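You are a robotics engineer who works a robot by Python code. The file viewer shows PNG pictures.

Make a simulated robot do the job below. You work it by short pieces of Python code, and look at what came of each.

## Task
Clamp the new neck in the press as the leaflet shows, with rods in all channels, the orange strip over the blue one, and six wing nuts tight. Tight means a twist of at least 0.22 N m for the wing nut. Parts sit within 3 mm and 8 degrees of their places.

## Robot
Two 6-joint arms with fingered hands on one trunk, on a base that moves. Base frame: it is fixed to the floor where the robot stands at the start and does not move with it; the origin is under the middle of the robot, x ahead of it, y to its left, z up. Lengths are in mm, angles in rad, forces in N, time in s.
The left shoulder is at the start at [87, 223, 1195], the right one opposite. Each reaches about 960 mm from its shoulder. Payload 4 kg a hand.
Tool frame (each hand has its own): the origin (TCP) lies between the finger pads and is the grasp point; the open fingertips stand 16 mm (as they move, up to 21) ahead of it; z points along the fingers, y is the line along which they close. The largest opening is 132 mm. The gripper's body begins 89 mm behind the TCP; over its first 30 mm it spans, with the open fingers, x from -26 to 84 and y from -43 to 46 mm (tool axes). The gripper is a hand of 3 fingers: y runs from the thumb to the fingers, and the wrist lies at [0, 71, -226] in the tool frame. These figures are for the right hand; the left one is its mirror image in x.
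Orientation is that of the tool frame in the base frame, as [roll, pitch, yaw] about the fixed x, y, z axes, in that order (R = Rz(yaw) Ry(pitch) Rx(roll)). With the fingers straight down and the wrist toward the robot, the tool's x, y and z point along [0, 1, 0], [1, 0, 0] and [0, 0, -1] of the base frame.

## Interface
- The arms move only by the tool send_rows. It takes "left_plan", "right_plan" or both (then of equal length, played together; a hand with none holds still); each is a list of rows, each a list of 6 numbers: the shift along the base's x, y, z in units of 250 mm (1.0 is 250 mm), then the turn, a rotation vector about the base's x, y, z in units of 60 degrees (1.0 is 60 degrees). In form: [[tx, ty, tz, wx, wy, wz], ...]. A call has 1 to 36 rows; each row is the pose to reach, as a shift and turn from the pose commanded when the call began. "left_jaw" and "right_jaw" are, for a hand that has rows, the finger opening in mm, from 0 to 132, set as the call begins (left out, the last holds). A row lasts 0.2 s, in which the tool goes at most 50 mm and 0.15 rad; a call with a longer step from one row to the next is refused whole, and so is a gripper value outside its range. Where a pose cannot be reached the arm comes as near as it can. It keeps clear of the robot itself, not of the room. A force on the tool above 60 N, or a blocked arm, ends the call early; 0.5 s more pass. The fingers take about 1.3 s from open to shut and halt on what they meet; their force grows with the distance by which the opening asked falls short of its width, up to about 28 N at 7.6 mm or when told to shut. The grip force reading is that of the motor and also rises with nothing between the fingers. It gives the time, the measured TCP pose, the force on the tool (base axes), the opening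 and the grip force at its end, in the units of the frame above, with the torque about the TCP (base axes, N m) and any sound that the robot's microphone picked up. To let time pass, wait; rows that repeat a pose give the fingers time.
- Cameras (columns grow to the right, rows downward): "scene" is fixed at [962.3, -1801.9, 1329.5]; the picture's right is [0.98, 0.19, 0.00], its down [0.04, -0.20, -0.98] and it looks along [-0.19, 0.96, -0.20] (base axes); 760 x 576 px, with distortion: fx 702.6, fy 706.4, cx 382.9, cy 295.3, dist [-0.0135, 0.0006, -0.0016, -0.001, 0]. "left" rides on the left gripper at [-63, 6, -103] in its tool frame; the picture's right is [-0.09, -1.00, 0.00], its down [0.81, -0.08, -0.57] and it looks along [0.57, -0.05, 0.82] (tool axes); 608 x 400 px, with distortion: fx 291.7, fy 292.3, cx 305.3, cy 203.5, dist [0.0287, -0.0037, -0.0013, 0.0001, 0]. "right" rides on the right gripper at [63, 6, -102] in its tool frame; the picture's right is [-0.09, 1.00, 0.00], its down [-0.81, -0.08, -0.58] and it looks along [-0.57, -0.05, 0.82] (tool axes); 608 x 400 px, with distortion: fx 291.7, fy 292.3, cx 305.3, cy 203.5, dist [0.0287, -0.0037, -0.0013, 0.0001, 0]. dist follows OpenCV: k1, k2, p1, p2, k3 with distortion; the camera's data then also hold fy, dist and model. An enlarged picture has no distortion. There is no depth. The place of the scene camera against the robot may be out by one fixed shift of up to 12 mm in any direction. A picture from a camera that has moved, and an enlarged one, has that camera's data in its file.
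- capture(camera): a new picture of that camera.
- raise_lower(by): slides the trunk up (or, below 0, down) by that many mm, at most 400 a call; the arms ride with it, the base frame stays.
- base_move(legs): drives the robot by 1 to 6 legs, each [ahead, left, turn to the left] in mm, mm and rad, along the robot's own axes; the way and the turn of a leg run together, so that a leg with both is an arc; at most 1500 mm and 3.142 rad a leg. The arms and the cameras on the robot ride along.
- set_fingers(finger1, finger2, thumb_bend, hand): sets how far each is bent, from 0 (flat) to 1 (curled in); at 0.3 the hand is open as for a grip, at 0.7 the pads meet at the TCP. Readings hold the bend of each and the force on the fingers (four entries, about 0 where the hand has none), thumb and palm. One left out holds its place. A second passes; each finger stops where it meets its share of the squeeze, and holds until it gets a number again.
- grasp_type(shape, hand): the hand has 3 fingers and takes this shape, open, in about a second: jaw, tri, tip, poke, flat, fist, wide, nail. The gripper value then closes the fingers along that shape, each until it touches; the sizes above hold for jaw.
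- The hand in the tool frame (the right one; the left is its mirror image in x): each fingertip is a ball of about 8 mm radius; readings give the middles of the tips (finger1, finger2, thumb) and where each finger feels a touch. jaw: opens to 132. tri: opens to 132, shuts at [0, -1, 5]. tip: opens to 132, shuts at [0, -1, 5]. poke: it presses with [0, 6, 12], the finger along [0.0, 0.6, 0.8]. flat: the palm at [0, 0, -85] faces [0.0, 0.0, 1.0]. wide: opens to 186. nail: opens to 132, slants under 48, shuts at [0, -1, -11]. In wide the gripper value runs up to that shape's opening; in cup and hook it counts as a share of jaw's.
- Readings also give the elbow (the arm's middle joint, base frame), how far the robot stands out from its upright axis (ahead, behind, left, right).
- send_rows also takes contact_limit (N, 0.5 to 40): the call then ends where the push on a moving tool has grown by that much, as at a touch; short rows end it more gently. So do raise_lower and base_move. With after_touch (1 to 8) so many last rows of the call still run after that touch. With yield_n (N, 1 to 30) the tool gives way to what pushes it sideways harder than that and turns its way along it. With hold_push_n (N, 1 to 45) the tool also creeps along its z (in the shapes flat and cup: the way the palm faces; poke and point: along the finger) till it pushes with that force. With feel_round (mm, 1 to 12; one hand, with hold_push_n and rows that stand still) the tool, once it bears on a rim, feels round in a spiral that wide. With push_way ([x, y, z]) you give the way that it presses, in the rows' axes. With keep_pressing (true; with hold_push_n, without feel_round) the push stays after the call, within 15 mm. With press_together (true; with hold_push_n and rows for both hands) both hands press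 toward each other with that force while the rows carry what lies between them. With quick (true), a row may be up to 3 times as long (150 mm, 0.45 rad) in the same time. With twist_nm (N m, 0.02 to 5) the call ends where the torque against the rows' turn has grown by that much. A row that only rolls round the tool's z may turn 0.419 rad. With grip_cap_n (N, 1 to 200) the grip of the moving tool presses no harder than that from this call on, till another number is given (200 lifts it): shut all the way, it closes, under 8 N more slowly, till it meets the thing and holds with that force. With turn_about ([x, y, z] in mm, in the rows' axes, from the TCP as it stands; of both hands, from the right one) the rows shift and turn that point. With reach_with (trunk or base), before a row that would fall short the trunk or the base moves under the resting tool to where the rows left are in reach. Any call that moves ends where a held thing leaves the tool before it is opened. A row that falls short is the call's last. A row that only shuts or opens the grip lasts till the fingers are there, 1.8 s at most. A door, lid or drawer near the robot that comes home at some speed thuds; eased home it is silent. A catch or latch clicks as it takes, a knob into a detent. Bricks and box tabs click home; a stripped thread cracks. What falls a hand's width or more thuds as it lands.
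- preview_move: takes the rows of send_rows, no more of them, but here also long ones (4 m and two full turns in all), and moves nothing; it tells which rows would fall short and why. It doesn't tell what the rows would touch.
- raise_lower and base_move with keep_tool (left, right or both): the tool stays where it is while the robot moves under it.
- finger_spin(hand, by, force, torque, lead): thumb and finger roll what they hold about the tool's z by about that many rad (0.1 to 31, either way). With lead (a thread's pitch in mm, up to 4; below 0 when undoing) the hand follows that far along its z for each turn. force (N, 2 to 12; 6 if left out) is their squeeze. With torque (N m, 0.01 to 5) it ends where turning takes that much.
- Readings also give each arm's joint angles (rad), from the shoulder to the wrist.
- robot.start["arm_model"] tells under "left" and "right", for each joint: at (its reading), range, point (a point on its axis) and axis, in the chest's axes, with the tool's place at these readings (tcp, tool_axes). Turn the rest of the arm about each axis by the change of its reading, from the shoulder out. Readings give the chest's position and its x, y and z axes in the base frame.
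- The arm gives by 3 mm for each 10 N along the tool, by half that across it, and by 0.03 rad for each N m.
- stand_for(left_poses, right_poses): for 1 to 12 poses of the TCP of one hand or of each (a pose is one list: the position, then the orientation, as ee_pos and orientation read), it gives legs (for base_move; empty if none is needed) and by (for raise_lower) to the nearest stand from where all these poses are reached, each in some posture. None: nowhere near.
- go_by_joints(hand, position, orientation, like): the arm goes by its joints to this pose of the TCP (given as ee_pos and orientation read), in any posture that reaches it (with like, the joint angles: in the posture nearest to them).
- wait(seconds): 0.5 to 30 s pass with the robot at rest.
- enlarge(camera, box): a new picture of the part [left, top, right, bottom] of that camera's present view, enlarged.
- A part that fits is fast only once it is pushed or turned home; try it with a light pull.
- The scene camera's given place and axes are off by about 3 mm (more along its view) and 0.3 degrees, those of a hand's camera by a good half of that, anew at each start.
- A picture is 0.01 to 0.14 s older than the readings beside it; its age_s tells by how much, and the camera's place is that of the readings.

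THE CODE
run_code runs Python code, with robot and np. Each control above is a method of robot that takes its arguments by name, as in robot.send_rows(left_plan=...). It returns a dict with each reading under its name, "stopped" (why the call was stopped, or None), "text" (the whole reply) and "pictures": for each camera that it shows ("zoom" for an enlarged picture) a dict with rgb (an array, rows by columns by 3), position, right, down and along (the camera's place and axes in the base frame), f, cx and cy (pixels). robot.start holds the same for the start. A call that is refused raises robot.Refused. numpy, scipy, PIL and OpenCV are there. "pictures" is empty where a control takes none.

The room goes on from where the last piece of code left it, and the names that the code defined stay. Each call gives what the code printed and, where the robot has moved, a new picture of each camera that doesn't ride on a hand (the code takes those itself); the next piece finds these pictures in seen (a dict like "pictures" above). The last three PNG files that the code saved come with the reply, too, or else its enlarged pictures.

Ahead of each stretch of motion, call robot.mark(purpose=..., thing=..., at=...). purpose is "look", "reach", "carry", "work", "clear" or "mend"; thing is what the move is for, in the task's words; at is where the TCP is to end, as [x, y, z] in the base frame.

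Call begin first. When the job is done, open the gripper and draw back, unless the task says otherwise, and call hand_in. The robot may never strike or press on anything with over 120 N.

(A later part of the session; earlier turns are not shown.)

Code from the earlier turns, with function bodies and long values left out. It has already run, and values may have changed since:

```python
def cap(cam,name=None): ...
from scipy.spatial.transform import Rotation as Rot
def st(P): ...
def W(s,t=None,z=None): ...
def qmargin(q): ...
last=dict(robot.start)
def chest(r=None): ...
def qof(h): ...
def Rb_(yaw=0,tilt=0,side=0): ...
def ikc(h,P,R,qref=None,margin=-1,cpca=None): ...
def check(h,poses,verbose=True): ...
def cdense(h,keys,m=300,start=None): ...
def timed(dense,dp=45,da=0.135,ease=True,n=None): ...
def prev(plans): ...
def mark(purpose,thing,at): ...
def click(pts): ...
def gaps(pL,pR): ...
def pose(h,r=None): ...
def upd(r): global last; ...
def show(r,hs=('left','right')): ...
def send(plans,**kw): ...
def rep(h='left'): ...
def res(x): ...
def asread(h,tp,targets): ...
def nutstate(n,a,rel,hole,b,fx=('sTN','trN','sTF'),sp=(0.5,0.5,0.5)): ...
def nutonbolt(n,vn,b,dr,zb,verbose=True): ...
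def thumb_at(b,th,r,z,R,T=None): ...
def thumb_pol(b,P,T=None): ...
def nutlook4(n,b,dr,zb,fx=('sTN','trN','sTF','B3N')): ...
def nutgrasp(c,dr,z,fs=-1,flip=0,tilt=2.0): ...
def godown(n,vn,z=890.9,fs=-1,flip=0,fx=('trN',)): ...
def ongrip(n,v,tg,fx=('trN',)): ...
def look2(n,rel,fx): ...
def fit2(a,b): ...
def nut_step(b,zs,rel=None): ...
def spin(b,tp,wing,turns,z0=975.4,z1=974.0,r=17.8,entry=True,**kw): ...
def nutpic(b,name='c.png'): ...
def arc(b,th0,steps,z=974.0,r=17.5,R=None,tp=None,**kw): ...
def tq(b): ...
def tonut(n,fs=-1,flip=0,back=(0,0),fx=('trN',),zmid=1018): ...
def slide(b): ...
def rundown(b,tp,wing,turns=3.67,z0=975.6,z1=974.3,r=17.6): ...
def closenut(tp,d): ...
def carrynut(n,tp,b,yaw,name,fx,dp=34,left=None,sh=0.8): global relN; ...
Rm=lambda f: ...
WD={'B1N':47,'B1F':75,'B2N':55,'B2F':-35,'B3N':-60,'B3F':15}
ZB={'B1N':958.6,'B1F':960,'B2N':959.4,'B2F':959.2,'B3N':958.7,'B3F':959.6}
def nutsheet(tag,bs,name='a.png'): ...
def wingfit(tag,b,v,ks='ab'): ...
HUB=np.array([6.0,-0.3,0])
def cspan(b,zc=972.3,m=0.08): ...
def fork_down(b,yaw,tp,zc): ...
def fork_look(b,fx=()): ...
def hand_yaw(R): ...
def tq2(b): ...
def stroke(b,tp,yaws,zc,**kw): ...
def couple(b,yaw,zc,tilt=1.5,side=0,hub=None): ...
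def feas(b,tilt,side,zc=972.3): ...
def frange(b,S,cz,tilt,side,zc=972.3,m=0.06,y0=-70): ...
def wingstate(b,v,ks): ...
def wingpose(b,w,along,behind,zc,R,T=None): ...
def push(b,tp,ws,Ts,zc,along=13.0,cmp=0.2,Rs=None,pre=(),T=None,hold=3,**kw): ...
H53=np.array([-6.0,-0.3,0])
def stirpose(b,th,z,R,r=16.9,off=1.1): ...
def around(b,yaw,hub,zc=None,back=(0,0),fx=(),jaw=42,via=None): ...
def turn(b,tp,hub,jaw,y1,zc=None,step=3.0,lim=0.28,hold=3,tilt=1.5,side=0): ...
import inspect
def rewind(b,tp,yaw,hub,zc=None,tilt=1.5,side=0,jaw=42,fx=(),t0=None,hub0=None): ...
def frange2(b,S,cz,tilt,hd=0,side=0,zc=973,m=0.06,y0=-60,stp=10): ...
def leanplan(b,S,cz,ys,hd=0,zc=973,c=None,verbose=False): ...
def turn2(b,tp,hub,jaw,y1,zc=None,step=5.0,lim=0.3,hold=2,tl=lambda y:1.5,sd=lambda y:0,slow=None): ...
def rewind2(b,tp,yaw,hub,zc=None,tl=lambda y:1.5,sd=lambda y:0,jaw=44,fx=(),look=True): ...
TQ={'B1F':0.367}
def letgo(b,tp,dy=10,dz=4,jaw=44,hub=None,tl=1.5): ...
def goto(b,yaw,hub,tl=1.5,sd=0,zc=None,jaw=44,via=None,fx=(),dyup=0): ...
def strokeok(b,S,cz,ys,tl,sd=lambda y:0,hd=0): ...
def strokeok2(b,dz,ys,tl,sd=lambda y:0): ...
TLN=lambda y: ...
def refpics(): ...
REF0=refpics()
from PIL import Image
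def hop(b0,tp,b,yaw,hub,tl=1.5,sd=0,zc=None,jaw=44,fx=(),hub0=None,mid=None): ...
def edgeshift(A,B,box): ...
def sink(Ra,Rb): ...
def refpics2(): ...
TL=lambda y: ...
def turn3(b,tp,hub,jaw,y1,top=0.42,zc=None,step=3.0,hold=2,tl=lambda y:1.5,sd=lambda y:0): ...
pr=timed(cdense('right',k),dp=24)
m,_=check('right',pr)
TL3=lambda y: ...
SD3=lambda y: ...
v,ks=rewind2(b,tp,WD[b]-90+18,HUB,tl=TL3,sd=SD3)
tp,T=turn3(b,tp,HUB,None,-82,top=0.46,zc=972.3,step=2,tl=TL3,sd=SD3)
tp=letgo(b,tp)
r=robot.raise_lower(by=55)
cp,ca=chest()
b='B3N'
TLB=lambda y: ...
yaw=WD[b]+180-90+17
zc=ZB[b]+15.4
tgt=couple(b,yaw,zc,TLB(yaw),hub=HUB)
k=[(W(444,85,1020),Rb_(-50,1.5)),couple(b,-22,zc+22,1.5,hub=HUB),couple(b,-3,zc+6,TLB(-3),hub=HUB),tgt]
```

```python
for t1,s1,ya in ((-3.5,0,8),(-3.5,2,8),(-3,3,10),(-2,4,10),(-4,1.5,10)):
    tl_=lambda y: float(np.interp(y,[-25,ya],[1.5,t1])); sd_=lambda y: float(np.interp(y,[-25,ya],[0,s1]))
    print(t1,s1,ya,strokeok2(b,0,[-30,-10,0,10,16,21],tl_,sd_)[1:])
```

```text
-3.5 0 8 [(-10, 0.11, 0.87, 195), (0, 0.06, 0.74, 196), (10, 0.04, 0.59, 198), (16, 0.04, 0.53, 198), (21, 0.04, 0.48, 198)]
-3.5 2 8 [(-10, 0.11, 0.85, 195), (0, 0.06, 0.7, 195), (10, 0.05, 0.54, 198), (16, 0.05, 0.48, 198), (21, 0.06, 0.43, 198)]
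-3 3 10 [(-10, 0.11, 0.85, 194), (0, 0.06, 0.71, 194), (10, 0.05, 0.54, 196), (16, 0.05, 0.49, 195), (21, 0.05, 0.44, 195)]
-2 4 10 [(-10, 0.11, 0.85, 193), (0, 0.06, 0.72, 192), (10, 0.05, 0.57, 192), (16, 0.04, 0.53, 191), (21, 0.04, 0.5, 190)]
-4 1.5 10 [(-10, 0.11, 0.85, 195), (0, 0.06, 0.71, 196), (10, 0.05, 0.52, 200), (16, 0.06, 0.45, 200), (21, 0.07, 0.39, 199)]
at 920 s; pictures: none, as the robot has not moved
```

```python
TLB=lambda y: float(np.interp(y,[-25,8],[1.5,-3.5])); SDB=lambda y: float(np.interp(y,[-25,8],[0,2]))
yaw=WD[b]+180-90+17; zc=ZB[b]+15.4; cz_=lambda y,dz: couple(b,y,zc+dz,TLB(y),SDB(y),hub=HUB); tgt=cz_(yaw,0)
k=[(W(444,85,1020),Rb_(-55,1.5)),cz_(-32,22),cz_(-14,6),cz_(0,1),cz_(9,0),tgt]
pr=timed(cdense('right',k),dp=30); m,_=check('right',pr); print([st(x[0]).round().tolist() for x in pr]); assert m>0.03 and prev({'right':pr})
mark('reach','wing nuts',tgt[0]); send({'right':pr},right_jaw=44); rep('right'); v,ks=fork_look(b)
```

```text
right: 14 rows, min margin 0.05 at 10, max dq 0.13, elbow z>= 1259, end q [-0.73, 0.8, 0.0, 0.44, 0.24, -1.95, 0.39]
[[441.0, 130.0, 1034.0], [443.0, 103.0, 1026.0], [444.0, 82.0, 1019.0], [444.0, 63.0, 1012.0], [444.0, 50.0, 1006.0], [444.0, 45.0, 1000.0], [444.0, 45.0, 992.0], [445.0, 46.0, 986.0], [445.0, 47.0, 982.0], [445.0, 48.0, 980.0], [445.0, 49.0, 979.0], [444.0, 50.0, 979.0], [444.0, 50.0, 979.0], [444.0, 50.0, 979.0]]
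every row is in reach
t 923.8 stopped: None base [ 592.1 -405.9] -0.1 chest z 1586.2
  right [444.62, 50.29, 976.99] yaw/tilt/side [20.55, -3.99, 1.94] F [0.1, -0.0, -0.4] T [0.01, 0.03, -0.02] w 44.3 gf 0.1 q [-0.73, 0.85, 0.0, 0.32, 0.24, -1.9, 0.37]
  >> ["right joints allow a turn about the tool's z of: [2.618, 0.0]", 'stops so far: 1']
   miss right [0.57, 0.04, -1.52] mrad [-8.4, -2.0, -3.3]
923.8 [0.56, 0.57, 0.57] [[11.8, 29.4, 4.9], [-12.0, 28.9, 5.2], [0.5, -30.8, 3.2]] None [0.0, 0.0, 0.0, 0.1, 0.0, 0.0] [0.1, 0.1, -0.4]
at 924 s; pictures: scene, a.png, b.png, c.png
```

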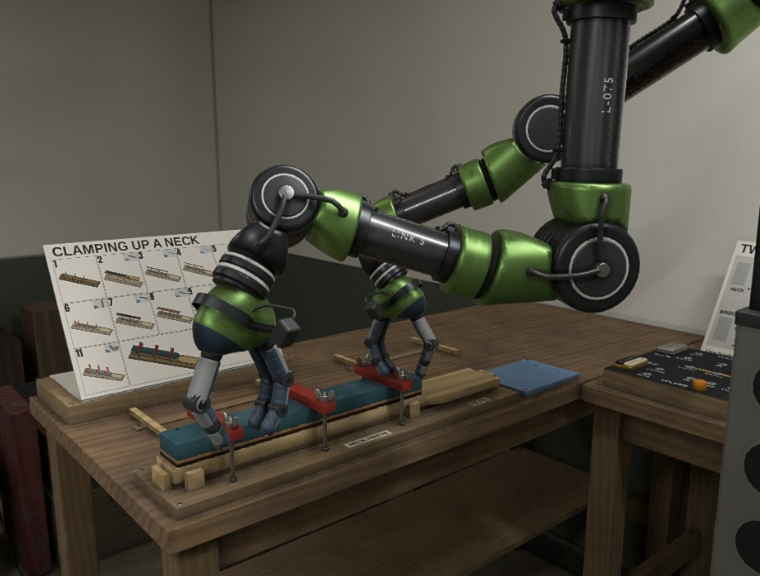

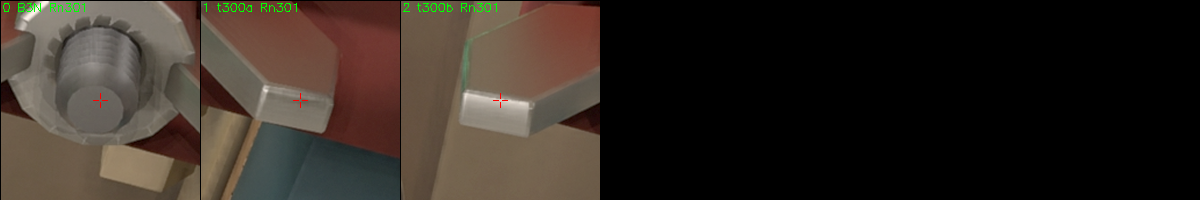

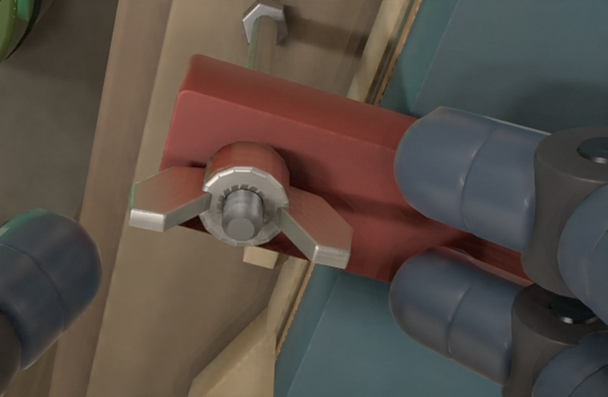

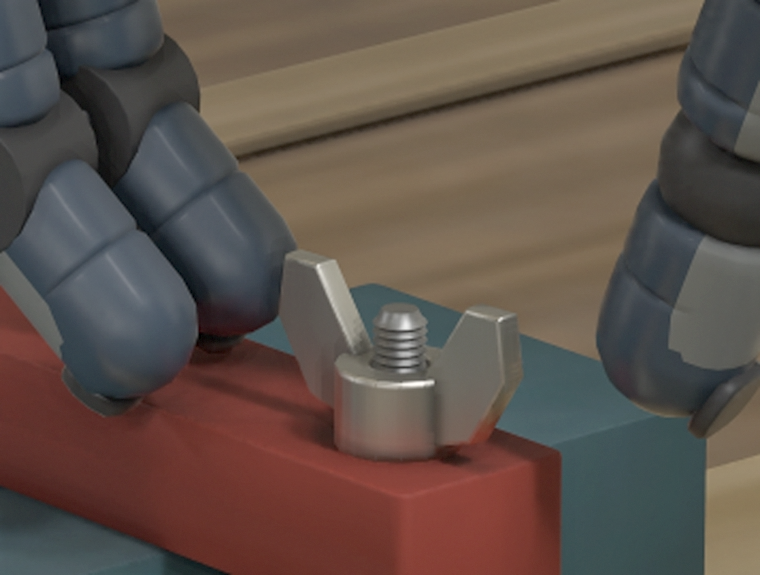

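```python
click([(95,110),(293,109),(497,114)]); tp=wingstate(b,v,ks)
tp,T=turn3(b,tp,HUB,14,-120,top=0.43,zc=ZB[b]+13.5,step=4.0,tl=TLB,sd=SDB)
```

```text
B3N wings -85.6 base 958.67 res [0.5, -0.1, -0.5, -0.3, -0.0, 0.2] tcp [443.64, 50.39, 977.05] hub in tool [5.5, -0.9, -0.1]
   finger1 along wing 27.0 behind it 14.2 h 11.1 
   finger2 along wing 33.1 behind it -8.8 h 11.6 
   thumb along wing 27.5 behind it 13.3 h 17.3 twist if alone 0.003
t 924.8 stopped: None base [ 592.1 -405.9] -0.1 chest z 1586.2
  right [445.45, 49.01, 977.15] yaw/tilt/side [20.55, -3.43, 2.27] F [0.5, -0.2, 0.3] T [-0.02, 0.01, 0.05] w 17.4 gf 5.7 q [-0.73, 0.8, 0.0, 0.42, 0.24, -1.94, 0.39]
  >> ["right joints allow a turn about the tool's z of: [2.618, -3.316]", 'stops so far: 1']
   miss right [0.4, -1.13, 0.6] mrad [2.9, -3.2, 0.3]
924.8 [0.67, 0.67, 0.66] [[11.7, 14.1, 4.4], [-11.7, 13.2, 3.8], [0.7, -11.8, 2.1]] [[5.1, 10.3, 4.1], None, [7.0, -10.9, 1.2]] [0.9, 0.0, 0.1, 0.0, 1.7, 0.1] [0.5, 0.3, 0.3]
   start twist 0.05
  right: 36 rows, min margin 0.07 at 1, max dq 0.10, elbow z>= 1229, end q [-0.76, 0.22, 0.0, 1.4, 0.22, -0.97, 2.79]
t 932.2 stopped: None base [ 592.1 -405.9] -0.1 chest z 1586.2
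  right [436.68, 42.98, 978.94] yaw/tilt/side [-119.38, 1.64, 0.04] F [-0.6, 2.8, -1.1] T [0.03, 0.03, 0.21] w 12.6 gf 0.5 q [-0.76, 0.22, 0.0, 1.4, 0.22, -0.98, 2.78]
  >> ["right joints allow a turn about the tool's z of: [0.0, -5.934]", 'stops so far: 1']
   miss right [-0.67, 1.85, 1.96] mrad [2.8, -2.9, 11.1]
932.2 [0.67, 0.66, 0.66] [[11.9, 13.8, 5.1], [-12.6, 14.1, 5.4], [0.3, -15.7, 3.6]] [[5.9, 12.8, 5.3], None, [7.0, -16.4, 3.3]] [9.0, 0.0, 0.0, 0.0, 6.8, 0.1] [-2.6, 1.3, -1.1]
   twist about bolt 0.201 yaw -119.4 touch radii [13.4, None, 16.0] pad forces 9.0 6.8 net [-0.6, 2.8, -1.1] []
   all pads [9.0, 0.0, 0.0, 0.0, 6.8, 0.1]
at 932 s; pictures: scene, b.png, c.png
```

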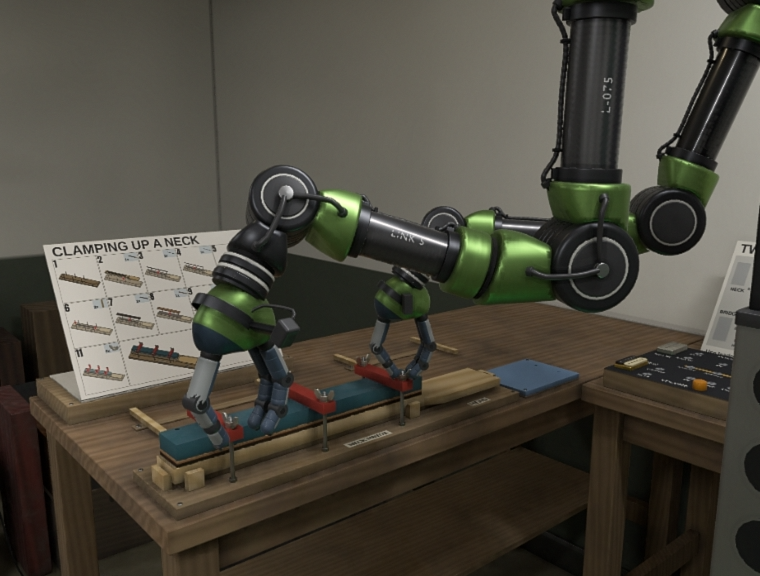

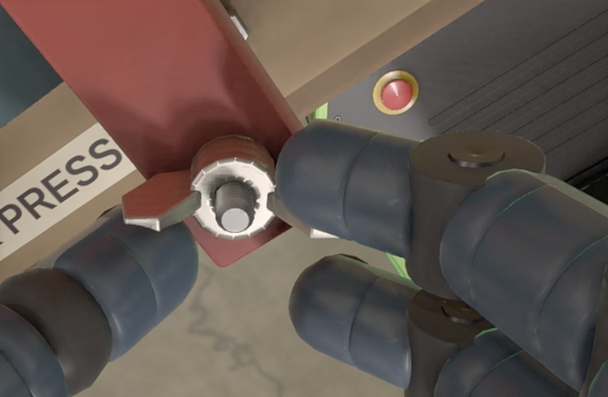

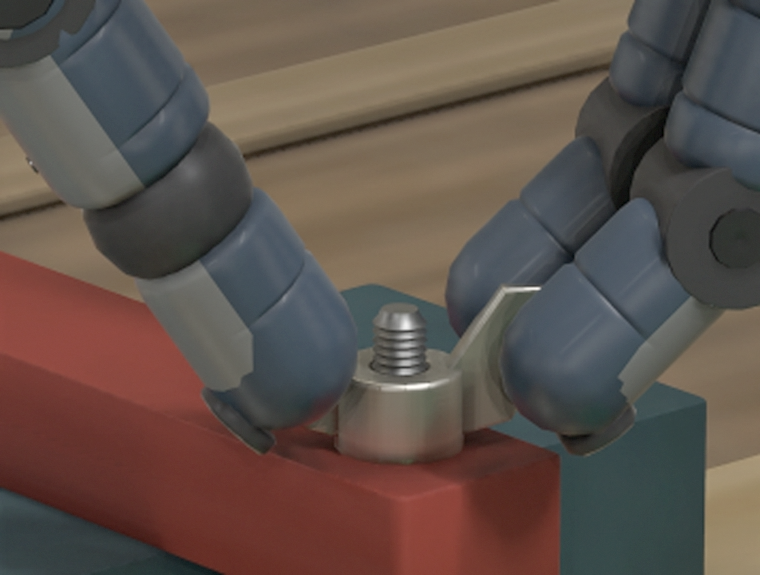

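```python
WD[b]=-35.; ZB[b]=958.3
v,ks=rewind2(b,tp,WD[b]-90+48,H53,zc=ZB[b]+14)
```

```text
right: 8 rows, min margin 0.27 at 0, max dq 0.16, elbow z>= 1230, end q [-0.67, 0.33, 0.0, 1.24, 0.62, -1.3, 1.93]
  arm gap 192 at 0
every row is in reach
t 934.3 stopped: None base [ 592.1 -405.9] -0.1 chest z 1586.8
  right [438.03, 51.49, 978.49] yaw/tilt/side [-77.54, 1.74, 0.28] F [0.3, -0.1, 1.4] T [0.01, -0.02, -0.01] w 44.0 gf 0.1 q [-0.67, 0.33, 0.0, 1.24, 0.62, -1.3, 1.94]
  >> ["right joints allow a turn about the tool's z of: [0.873, -5.061]", 'stops so far: 1']
   miss right [-0.26, -2.7, -0.62] mrad [-3.7, -2.7, -9.5]
934.3 [0.57, 0.57, 0.57] [[12.0, 30.2, 5.7], [-12.0, 30.0, 4.2], [0.5, -31.2, 3.7]] None [0.0, 0.0, 0.0, 0.0, 0.1, 0.1] [0.3, 0.2, 1.4]
at 934 s; pictures: scene, a.png, b.png, c.png
```

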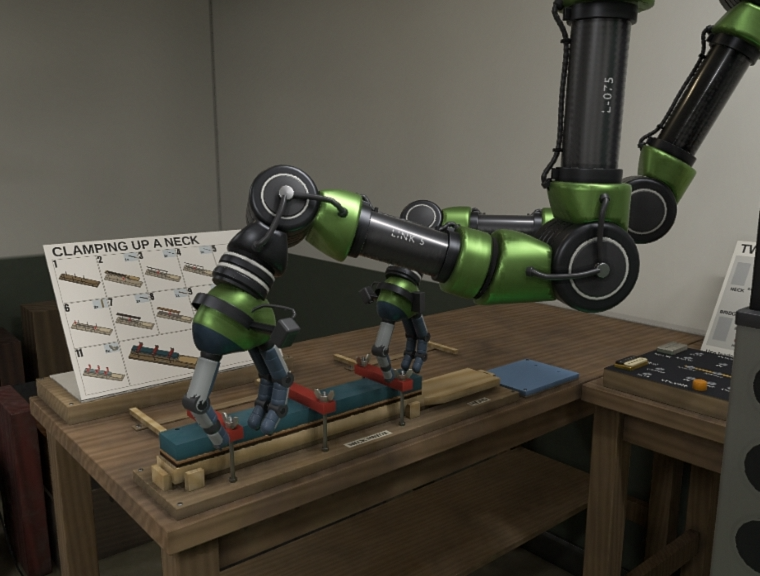

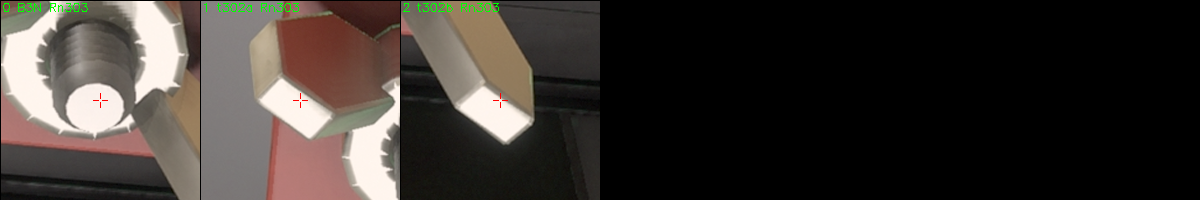

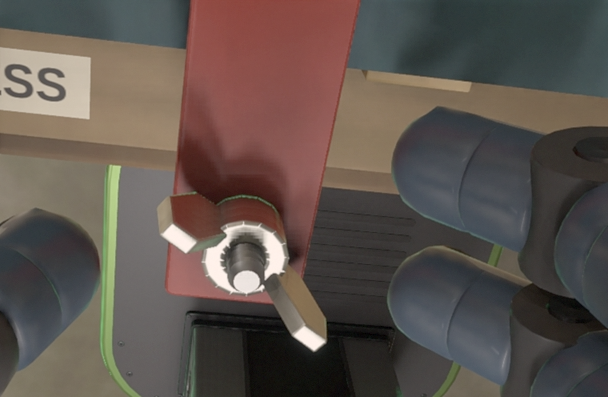

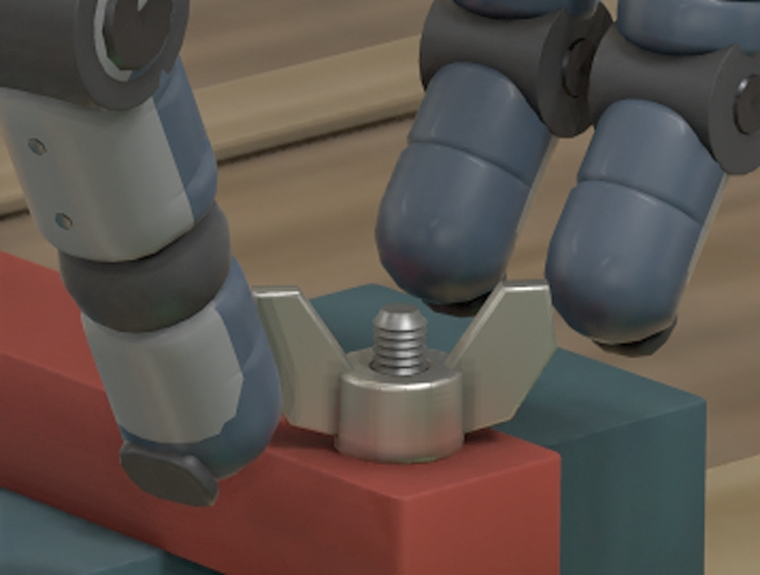

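```python
click([(95,106),(295,108),(494,113)]); tp=wingstate(b,v,ks)
tp,T=turn3(b,tp,H53,6,-127,top=0.45,step=3)
```

```text
B3N wings -35.7 base 958.49 res [0.3, -0.1, -0.1, -0.6, -0.1, 0.6] tcp [438.38, 51.84, 977.96] hub in tool [-4.2, -0.5, 0.0]
   finger1 along wing 8.6 behind it 33.8 h 14.6 
   finger2 along wing 26.3 behind it 17.6 h 16.2 
   thumb along wing 23.9 behind it 19.6 h 14.8 twist if alone 0.004
t 935.3 stopped: None base [ 592.1 -405.9] -0.0 chest z 1585.3
  right [435.7, 51.84, 974.44] yaw/tilt/side [-77.32, 1.47, 0.14] F [-6.4, -2.8, 0.4] T [0.0, -0.02, 0.19] w 16.4 gf 27.7 q [-0.67, 0.33, 0.0, 1.23, 0.62, -1.29, 1.92]
  >> ["right joints allow a turn about the tool's z of: [0.873, -5.061]", 'stops so far: 1']
   miss right [-1.63, -1.35, -2.29] mrad [-1.8, -0.1, 3.7]
935.3 [0.73, 0.66, 0.66] [[11.9, 3.4, -1.2], [-12.0, 14.6, 4.2], [-0.1, -10.5, 0.4]] [None, [-15.1, 10.4, 4.1], [3.3, -6.1, 0.3]] [0.0, 8.2, 0.0, 0.1, 14.4, 0.0] [-1.8, -6.7, 0.4]
   start twist 0.19
  right: 19 rows, min margin 0.07 at 16, max dq 0.07, elbow z>= 1229, end q [-0.75, 0.22, 0.0, 1.39, 0.13, -0.94, 2.93]
t 939.3 stopped: None base [ 592.1 -405.9] -0.1 chest z 1585.4
  right [441.86, 53.22, 977.09] yaw/tilt/side [-126.31, 1.51, -0.45] F [-4.3, -1.1, -0.2] T [0.04, 0.0, 0.35] w 10.5 gf 16.3 q [-0.75, 0.22, 0.0, 1.38, 0.13, -0.95, 2.92]
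  >> ["right joints allow a turn about the tool's z of: [0.0, -5.934]", 'stops so far: 1']
   miss right [1.29, 2.6, 2.65] mrad [7.9, -6.6, 8.7]
939.3 [0.75, 0.66, 0.67] [[12.3, 0.0, -2.3], [-11.6, 14.3, 4.7], [-0.9, -12.5, 3.2]] [[7.1, -6.0, -0.8], [-15.5, 9.4, 5.3], [3.9, -7.8, 2.4]] [0.5, 11.5, 0.1, 0.0, 16.2, 0.1] [-1.8, -4.1, -0.2]
   twist about bolt 0.371 yaw -126.3 touch radii [15.1, 12.6, 13.3] pad forces 0.5 16.2 net [-4.3, -1.1, -0.2] []
   all pads [0.5, 11.5, 0.1, 0.0, 16.2, 0.1]
at 939 s; pictures: scene, b.png, c.png
```

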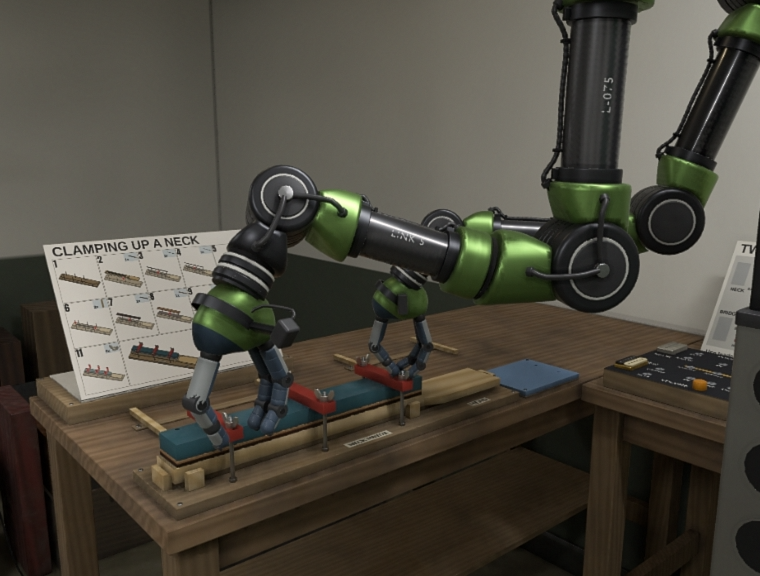

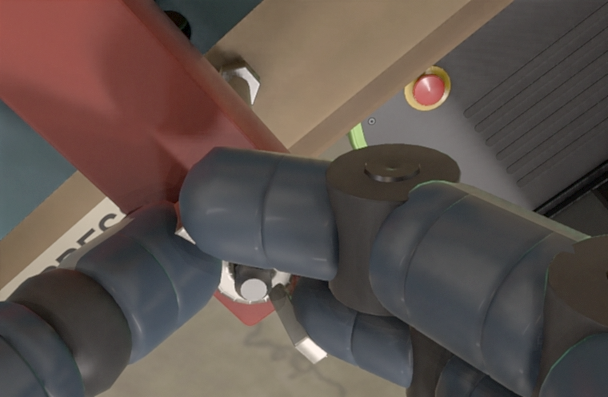

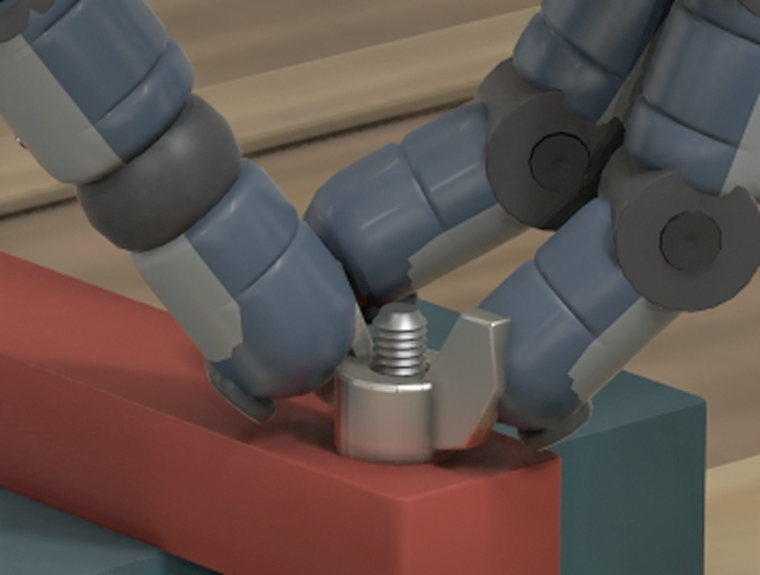

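```python
TQ[b]=T; WD[b]=-88.; ZB[b]=958.1
y0=hand_yaw(tp[1]); z0=st(tp[0])[2]-4.3
T_=asread('right',tp,[couple(b,y0+dy,z0+dz,1.5,hub=H53) for dy,dz in ((5,0),(9,1.5))])
k=[couple(b,y0+12,z0+28,1.5,hub=H53),(W(425,60,1060),Rb_(-102,1.5)),(W(390,90,1130),Rb_(-88,1.5))]
pr=T_+timed(cdense('right',k,start=T_[-1]),dp=40); m,_=check('right',pr); g=gaps([],pr); print([st(x[0]).round().tolist() for x in pr])
assert g>12 and m>0.03 and prev({'right':pr})
mark('clear','wing nuts',pr[-1][0]); send({'right':pr},right_jaw=60); rep('right')
REF3=refpics2(); sink(REF0,REF3)
Image.fromarray(cap('right')['rgb']).save('b.png'); Image.fromarray(cap('left')['rgb']).save('c.png')
v=nutsheet('u3',['B1N','B1F','B2N','B2F','B3N','B3F']); print(TQ)
```

```text
right: 8 rows, min margin 0.21 at 0, max dq 0.12, elbow z>= 1230, end q [-0.7, 0.5, 0.0, 1.42, 0.51, -1.48, 2.31]
  arm gap 188 at 7
[[441.0, 54.0, 977.0], [441.0, 54.0, 979.0], [441.0, 53.0, 1001.0], [435.0, 56.0, 1036.0], [422.0, 62.0, 1068.0], [407.0, 73.0, 1100.0], [395.0, 85.0, 1121.0], [390.0, 90.0, 1130.0]]
every row is in reach
t 942.3 stopped: None base [ 592.1 -405.9] -0.1 chest z 1585.8
  right [390.74, 90.21, 1129.32] yaw/tilt/side [-88.66, 1.5, 0.12] F [-0.2, 0.5, 0.0] T [-0.01, 0.03, 0.0] w 59.5 gf 0.1 q [-0.7, 0.5, 0.0, 1.42, 0.51, -1.47, 2.32]
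  >> ["right joints allow a turn about the tool's z of: [0.524, -1.047]", 'stops so far: 1']
   miss right [0.74, 0.21, -0.68] mrad [-2.2, -0.0, -11.5]
942.3 [0.52, 0.52, 0.52] [[12.0, 37.9, 4.7], [-12.7, 38.4, 5.4], [-0.7, -38.7, 3.4]] None [0.0, 0.0, 0.0, 0.0, 0.0, 0.1] [-0.5, 0.1, 0.0]
heel [('caul/cork', -0.02), ('caul top far', 0.055), ('table strip', -0.017)]
b1 [('caul/cork', -0.045), ('bar', 0.004), ('caul far', 0.054)]
b2 [('caul/cork', -0.104), ('caul far', 0.047)]
b3 [('caul/cork', 0.063)]
end [('caul/cork', 0.103), ('caul top', 0.131)]
{'B1F': 0.367, 'B1N': np.float64(0.47166674364225236), 'B2N': np.float64(0.39329644107842676), 'B2F': np.float64(0.3683213539468467), 'B3F': np.float64(0.3553610914659804), 'B3N': np.float64(0.3706383378576486)}
at 942 s; pictures: scene, b.png, c.png, a.png
```

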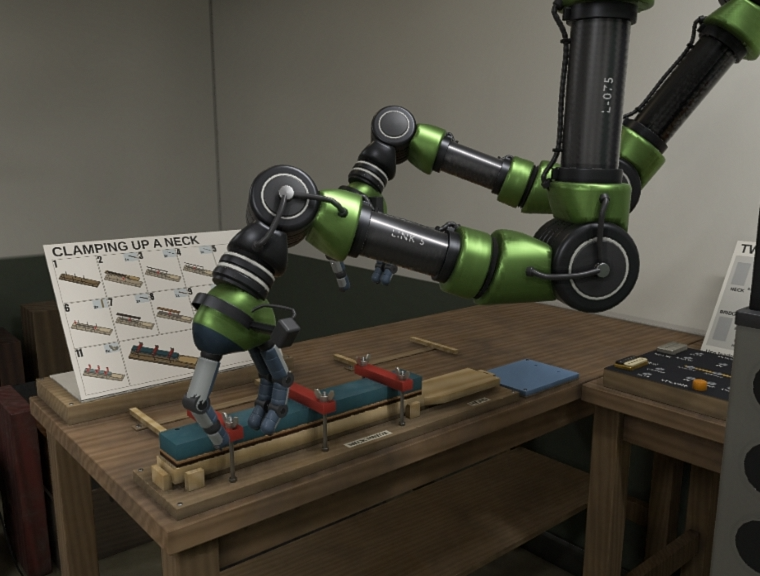

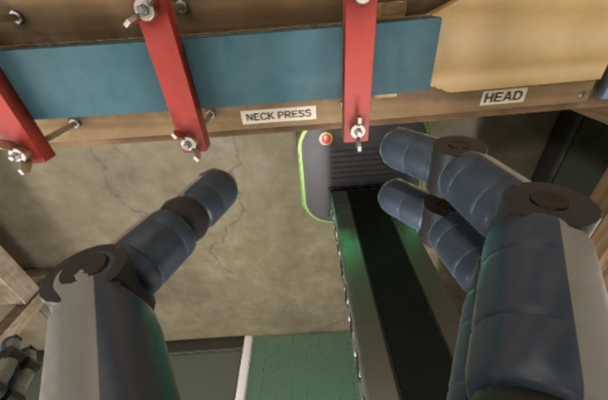

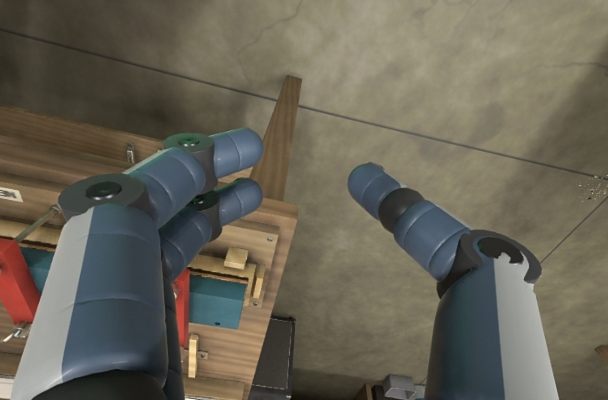

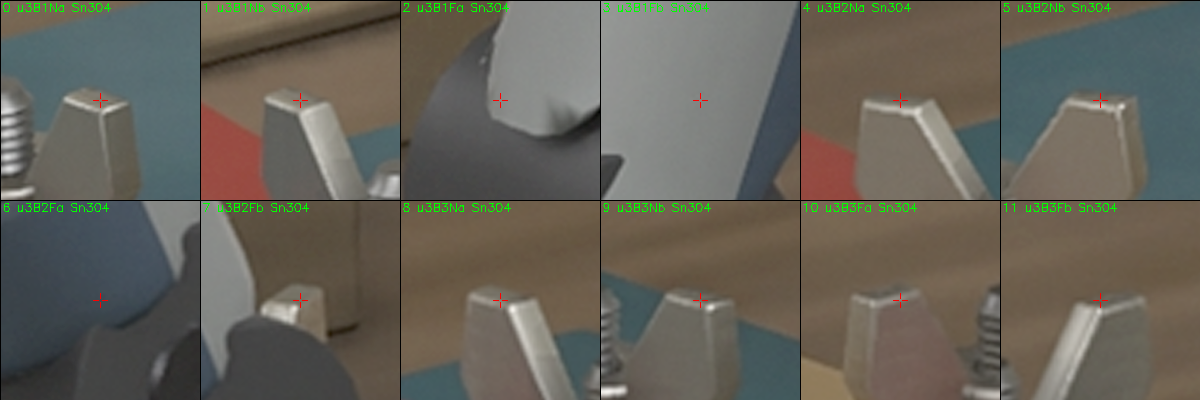

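```python
click([(97,101),(296,98),(899,102),(1101,101),(498,297),(699,297),(884,296),(1116,298)])
for bb in ('B1N','B2N','B3N','B3F'): wingfit('u3',bb,v)
def lrange(b,dz=0,tilt=1.5,y0=-80,m=0.06,stp=4):
    c=(cp+[0,0,dz],ca); q=qof('left'); p0,R0=pose('left'); P,R=couple(b,y0,973,tilt,hub=HUB)
    for x in np.linspace(0,1,12)[1:]:
        q=ikc('left',p0+[0,0,dz]+x*(P-p0-[0,0,dz]),Rot.from_rotvec(x*Rot.from_matrix(R@R0.T).as_rotvec()).as_matrix()@R0,q,cpca=c)
        if q is None: return None
    q0=q; out=[]
    for sg in (-1,1):
        q=q0; y=y0
        while abs(y-y0)<230:
            q2=ikc('left',*couple(b,y+sg*stp,973,tilt,hub=HUB),q,cpca=c)
            if q2 is None or np.abs(q2-q).max()>0.5 or qmargin(q2)<m or q2[3]<0.35: break
            q=q2; y+=sg*stp
        out.append(y)
    return out,np.round(q0,2).tolist(),round(qmargin(q0),2)
for bb in ('B1F','B1N','B2F','B2N'):
    print(bb,'wings',round(WD[bb]),'fork entry',round((WD[bb]-71+90)%180-90),'m53 entry',round((WD[bb]-42+90)%180-90),lrange(bb),lrange(bb,tilt=5)[0])
print([l for l in last['text'].split('\n') if 'allow' in l])
```

```text
B1N wings 98.3 base z 958.05 depth 15.64 [0.0, -1.0, 0.7, 1.0]
B2N wings -62.3 base z 957.98 depth 16.05 [0.1, 0.1, -0.1, -0.1]
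B3N wings -87.8 base z 958.35 depth 15.66 [0.2, 0.1, 0.1, -0.1]
B3F wings 1.8 base z 958.55 depth 15.37 [0.7, -2.2, -0.7, 2.2]
B1F wings -3 fork entry -74 m53 entry -45 ([-140, -4], [0.36, 0.38, 0.0, 1.17, -0.66, -1.44, -1.71], np.float64(0.57)) [-140, -8]
B1N wings 98 fork entry 27 m53 entry 56 ([-136, -32], [0.45, 0.11, 0.0, 1.55, -0.65, -1.46, -1.84], np.float64(0.54)) [-136, -28]
B2F wings 30 fork entry -41 m53 entry -12 ([-160, -48], [0.05, 0.28, 0.0, 1.32, -0.67, -1.67, -1.49], np.float64(0.34)) [-156, -48]
B2N wings -62 fork entry 47 m53 entry 76 ([-156, -60], [0.06, -0.01, 0.0, 1.68, -0.68, -1.72, -1.55], np.float64(0.29)) [-156, -56]
["right joints allow a turn about the tool's z of: [0.524, -1.047]"]
at 942 s; pictures: none, as the robot has not moved
```

```python
import re
LN=['tq2','fork_look','wingstate','turn2','turn3','rewind2','letgo','hop','goto']
SRC={n:inspect.getsource(globals()[n]) for n in LN}
for n in LN:
    s_=SRC[n].replace("'right'","'left'").replace('right_','left_').replace('gaps([],pr)','gaps(pr,[])').replace('[220,90,440,235]','[170,90,390,235]')
    for n2 in LN: s_=re.sub(r'\b'+n2+r'\(',n2+'L(',s_)
    exec(s_,globals())
b='B1F'; WD[b]=-3.; ZB[b]=958.9
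print(st(pose('left')[0]))
v,ks=gotoL(b,WD[b]-90+19,HUB,via=[(W(75,20,1030),Rb_(-79,1.5))])
```

```text
[  27.1 -153.4 1045.4]
  left: 13 rows, min margin 0.44 at 9, max dq 0.13, elbow z>= 1209, end q [0.36, 0.41, 0.0, 1.12, -0.67, -1.49, -1.61]
  arm gap 64 at 11
[[31.0, -136.0, 1045.0], [38.0, -107.0, 1044.0], [46.0, -79.0, 1042.0], [54.0, -50.0, 1039.0], [62.0, -22.0, 1035.0], [71.0, 6.0, 1032.0], [80.0, 34.0, 1028.0], [89.0, 62.0, 1025.0], [100.0, 90.0, 1022.0], [110.0, 117.0, 1017.0], [120.0, 143.0, 1006.0], [121.0, 146.0, 987.0], [121.0, 146.0, 978.0]]
every row is in reach
t 945.3 stopped: None base [ 592.1 -405.9] -0.1 chest z 1586.4
  left [121.59, 146.02, 976.89] yaw/tilt/side [-73.99, 1.72, -0.02] F [-0.6, -0.2, -0.4] T [0.0, -0.02, 0.0] w 44.1 gf 0.0 q [0.36, 0.4, 0.0, 1.13, -0.67, -1.49, -1.62]
  >> ["left joints allow a turn about the tool's z of: [1.222, -4.712]", 'stops so far: 1']
   miss left [0.54, -0.33, -0.92] mrad [1.4, -3.5, 0.2]
945.3 [0.57, 0.57, 0.57] [[-12.3, 29.6, 4.7], [12.2, 29.9, 5.1], [-0.6, -31.2, 4.0]] None [0.1, 0.0, 0.1, 0.0, 0.2, 0.0] [-0.2, -0.6, -0.4]
at 945 s; pictures: scene, a.png, b.png, c.png
```

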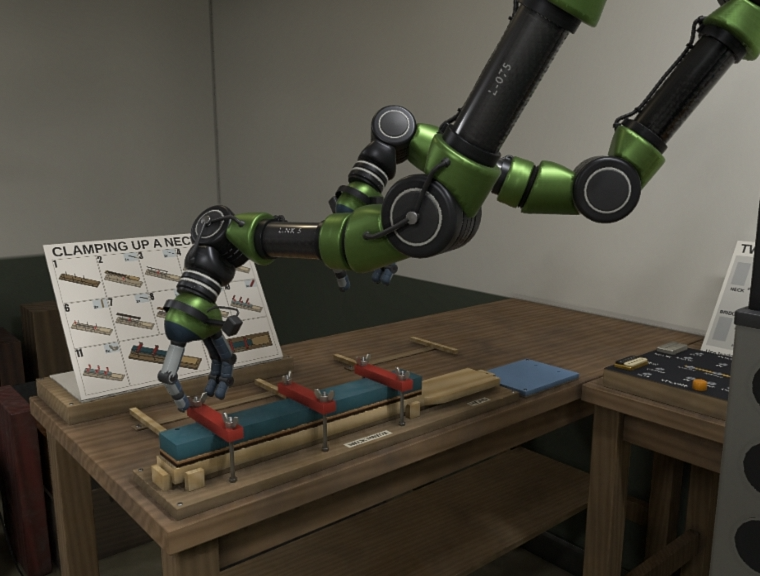

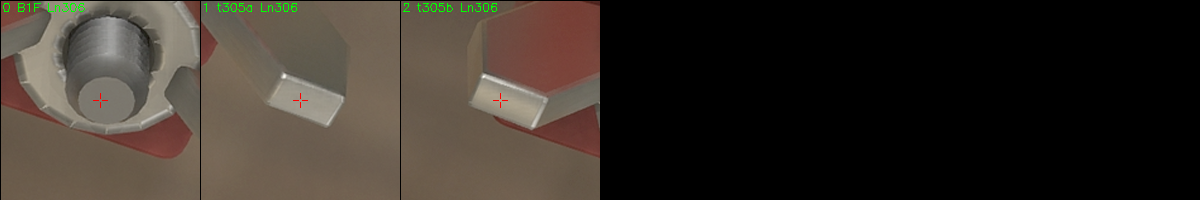

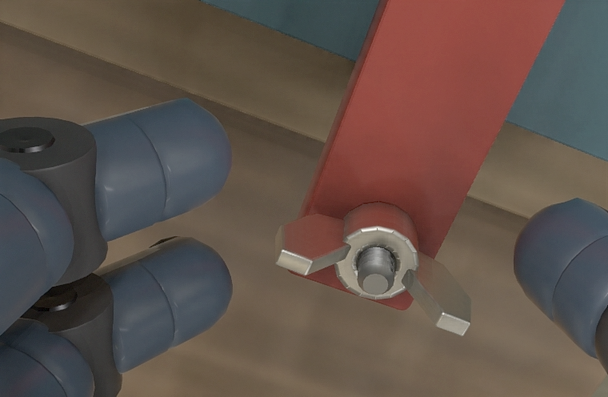

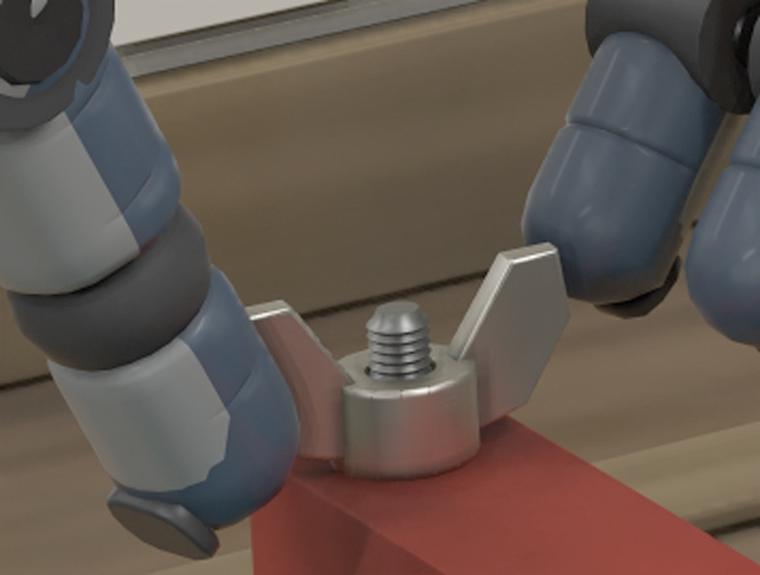

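```python
click([(106,100),(306,100),(508,101)]); tp=wingstateL(b,v,ks)
tp,T=turn3L(b,tp,HUB,14,WD[b]-81-14,top=0.45,step=2.5)
```

```text
B1F wings -3.0 base 958.90 res [0.1, 0.1, -0.4, -0.2, 0.2, 0.1] tcp [122.07, 146.04, 977.09] hub in tool [6.6, -1.1, -0.0]
   finger1 along wing 35.3 behind it -7.8 h 14.4 
   finger2 along wing 27.6 behind it 15.4 h 14.0 
   thumb along wing 26.0 behind it 16.5 h 13.2 twist if alone -0.003
t 946.3 stopped: None base [ 592.1 -405.9] -0.1 chest z 1586.4
  left [120.66, 146.62, 976.68] yaw/tilt/side [-74.08, 1.31, 0.1] F [-1.5, -0.4, -0.3] T [0.01, -0.03, 0.0] w 16.4 gf 23.9 q [0.36, 0.41, 0.0, 1.13, -0.68, -1.49, -1.61]
  >> ["left joints allow a turn about the tool's z of: [1.222, -4.712]", 'stops so far: 1']
   miss left [0.08, 0.29, 0.09] mrad [-2.4, 2.5, -1.6]
946.3 [0.69, 0.69, 0.67] [[-12.3, 11.3, 2.1], [11.8, 11.5, 3.3], [0.1, -8.2, 0.9]] [None, [6.9, 7.3, 5.9], [2.7, -3.4, 4.1]] [0.0, 0.9, 0.0, 0.1, 1.3, 0.0] [-0.6, -1.4, -0.3]
   start twist 0.0
  left: 12 rows, min margin 0.55 at 0, max dq 0.04, elbow z>= 1244, end q [0.38, 0.33, 0.0, 1.24, -0.61, -1.25, -1.99]
t 948.2 stopped: stopped in row 8 (left hand): the torque grew by the amount asked; the commanded pose is now the measured one base [ 592.1 -405.9] -0.1 chest z 1585.4
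  left [119.89, 145.84, 978.28] yaw/tilt/side [-86.15, 1.22, 0.2] F [1.2, -0.5, 2.4] T [0.02, 0.01, 0.28] w 12.1 gf 0.7 q [0.37, 0.36, 0.0, 1.2, -0.65, -1.38, -1.8]
  >> ["left joints allow a turn about the tool's z of: [1.047, -5.061]", 'stops so far: 1', 'stopped in row 8 (left hand): the torque grew by the amount asked; the commanded pose is now the measured one']
   miss left [1.72, -0.52, 1.59] mrad [-1.7, 1.6, 207.9]
948.2 [0.66, 0.66, 0.67] [[-12.1, 15.3, 5.0], [12.0, 13.7, 5.1], [-0.4, -11.7, 2.7]] [None, [6.2, 13.8, 5.2], [5.6, -11.9, 2.1]] [0.0, 9.1, 0.0, 0.1, 10.5, 0.0] [1.1, 0.6, 2.4]
   twist about bolt 0.287 yaw -86.2 touch radii [None, 14.2, 11.6] pad forces 0.0 10.5 net [1.2, -0.5, 2.4] []
   all pads [0.0, 9.1, 0.0, 0.1, 10.5, 0.0]
at 948 s; pictures: scene, b.png, c.png
```

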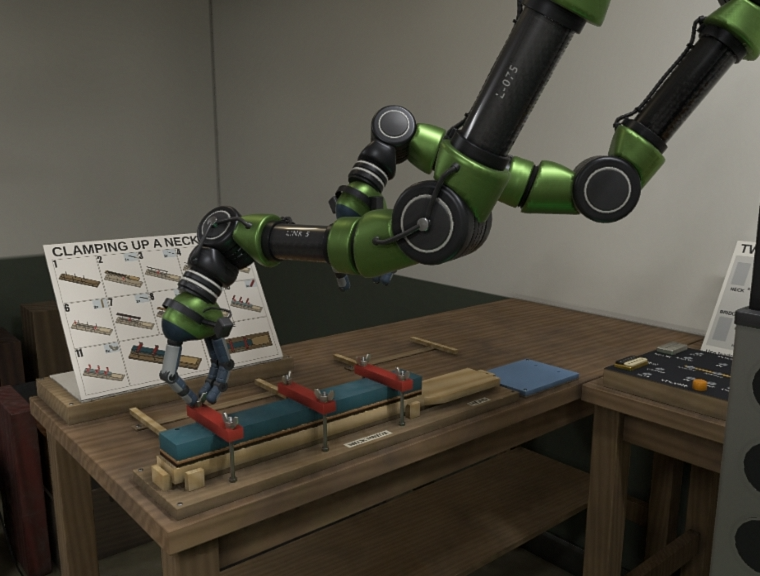

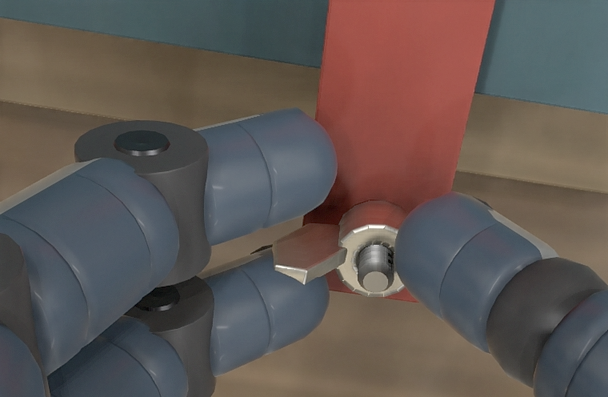

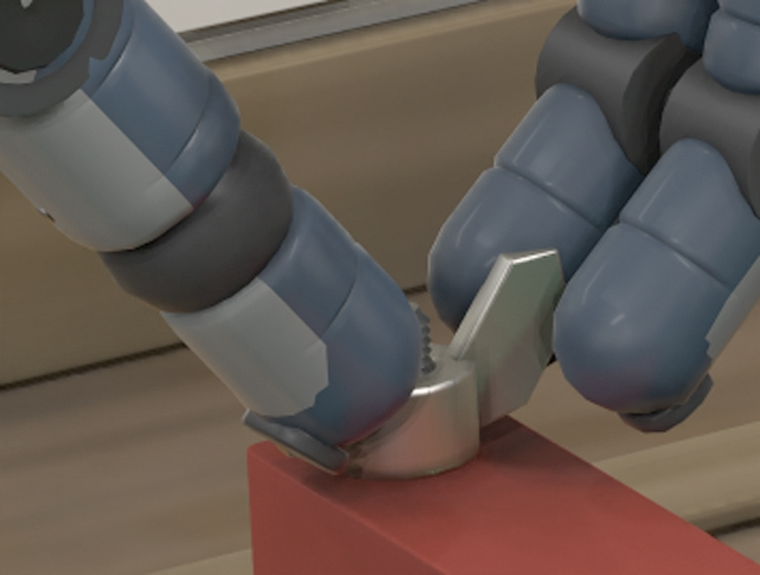

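```python
tp,T=turn2L(b,tp,HUB,None,-97,step=1.2,lim=0.25)
```

```text
left: 12 rows, min margin 0.64 at 0, max dq 0.02, elbow z>= 1242, end q [0.38, 0.32, 0.0, 1.25, -0.61, -1.27, -1.98]
t 949.6 stopped: stopped in row 5 (left hand): the torque grew by the amount asked; the commanded pose is now the measured one base [ 592.1 -405.9] -0.1 chest z 1585.7
  left [119.35, 145.32, 979.41] yaw/tilt/side [-87.81, 1.39, 0.15] F [1.4, 0.7, 1.5] T [0.04, 0.0, 0.46] w 12.0 gf 1.1 q [0.37, 0.36, 0.0, 1.21, -0.65, -1.36, -1.83]
  >> ["left joints allow a turn about the tool's z of: [0.873, -5.061]", 'stops so far: 1', 'stopped in row 5 (left hand): the torque grew by the amount asked; the commanded pose is now the measured one']
   miss left [0.59, -0.52, 1.13] mrad [0.7, -3.1, 160.4]
949.6 [0.66, 0.66, 0.67] [[-12.1, 15.3, 5.0], [12.0, 13.7, 5.1], [-0.4, -11.7, 2.7]] [None, [7.1, 14.6, 4.1], [6.0, -12.9, 1.9]] [0.1, 16.1, 0.0, 0.0, 15.7, 0.1] [0.3, 1.5, 1.5]
   twist about bolt 0.469 yaw -87.8 touch radii [None, 14.6, 13.0] pad forces 0.1 15.7 net [1.4, 0.7, 1.5] []
   all pads [0.1, 16.1, 0.0, 0.0, 15.7, 0.1]
at 950 s; pictures: scene, b.png, c.png
```

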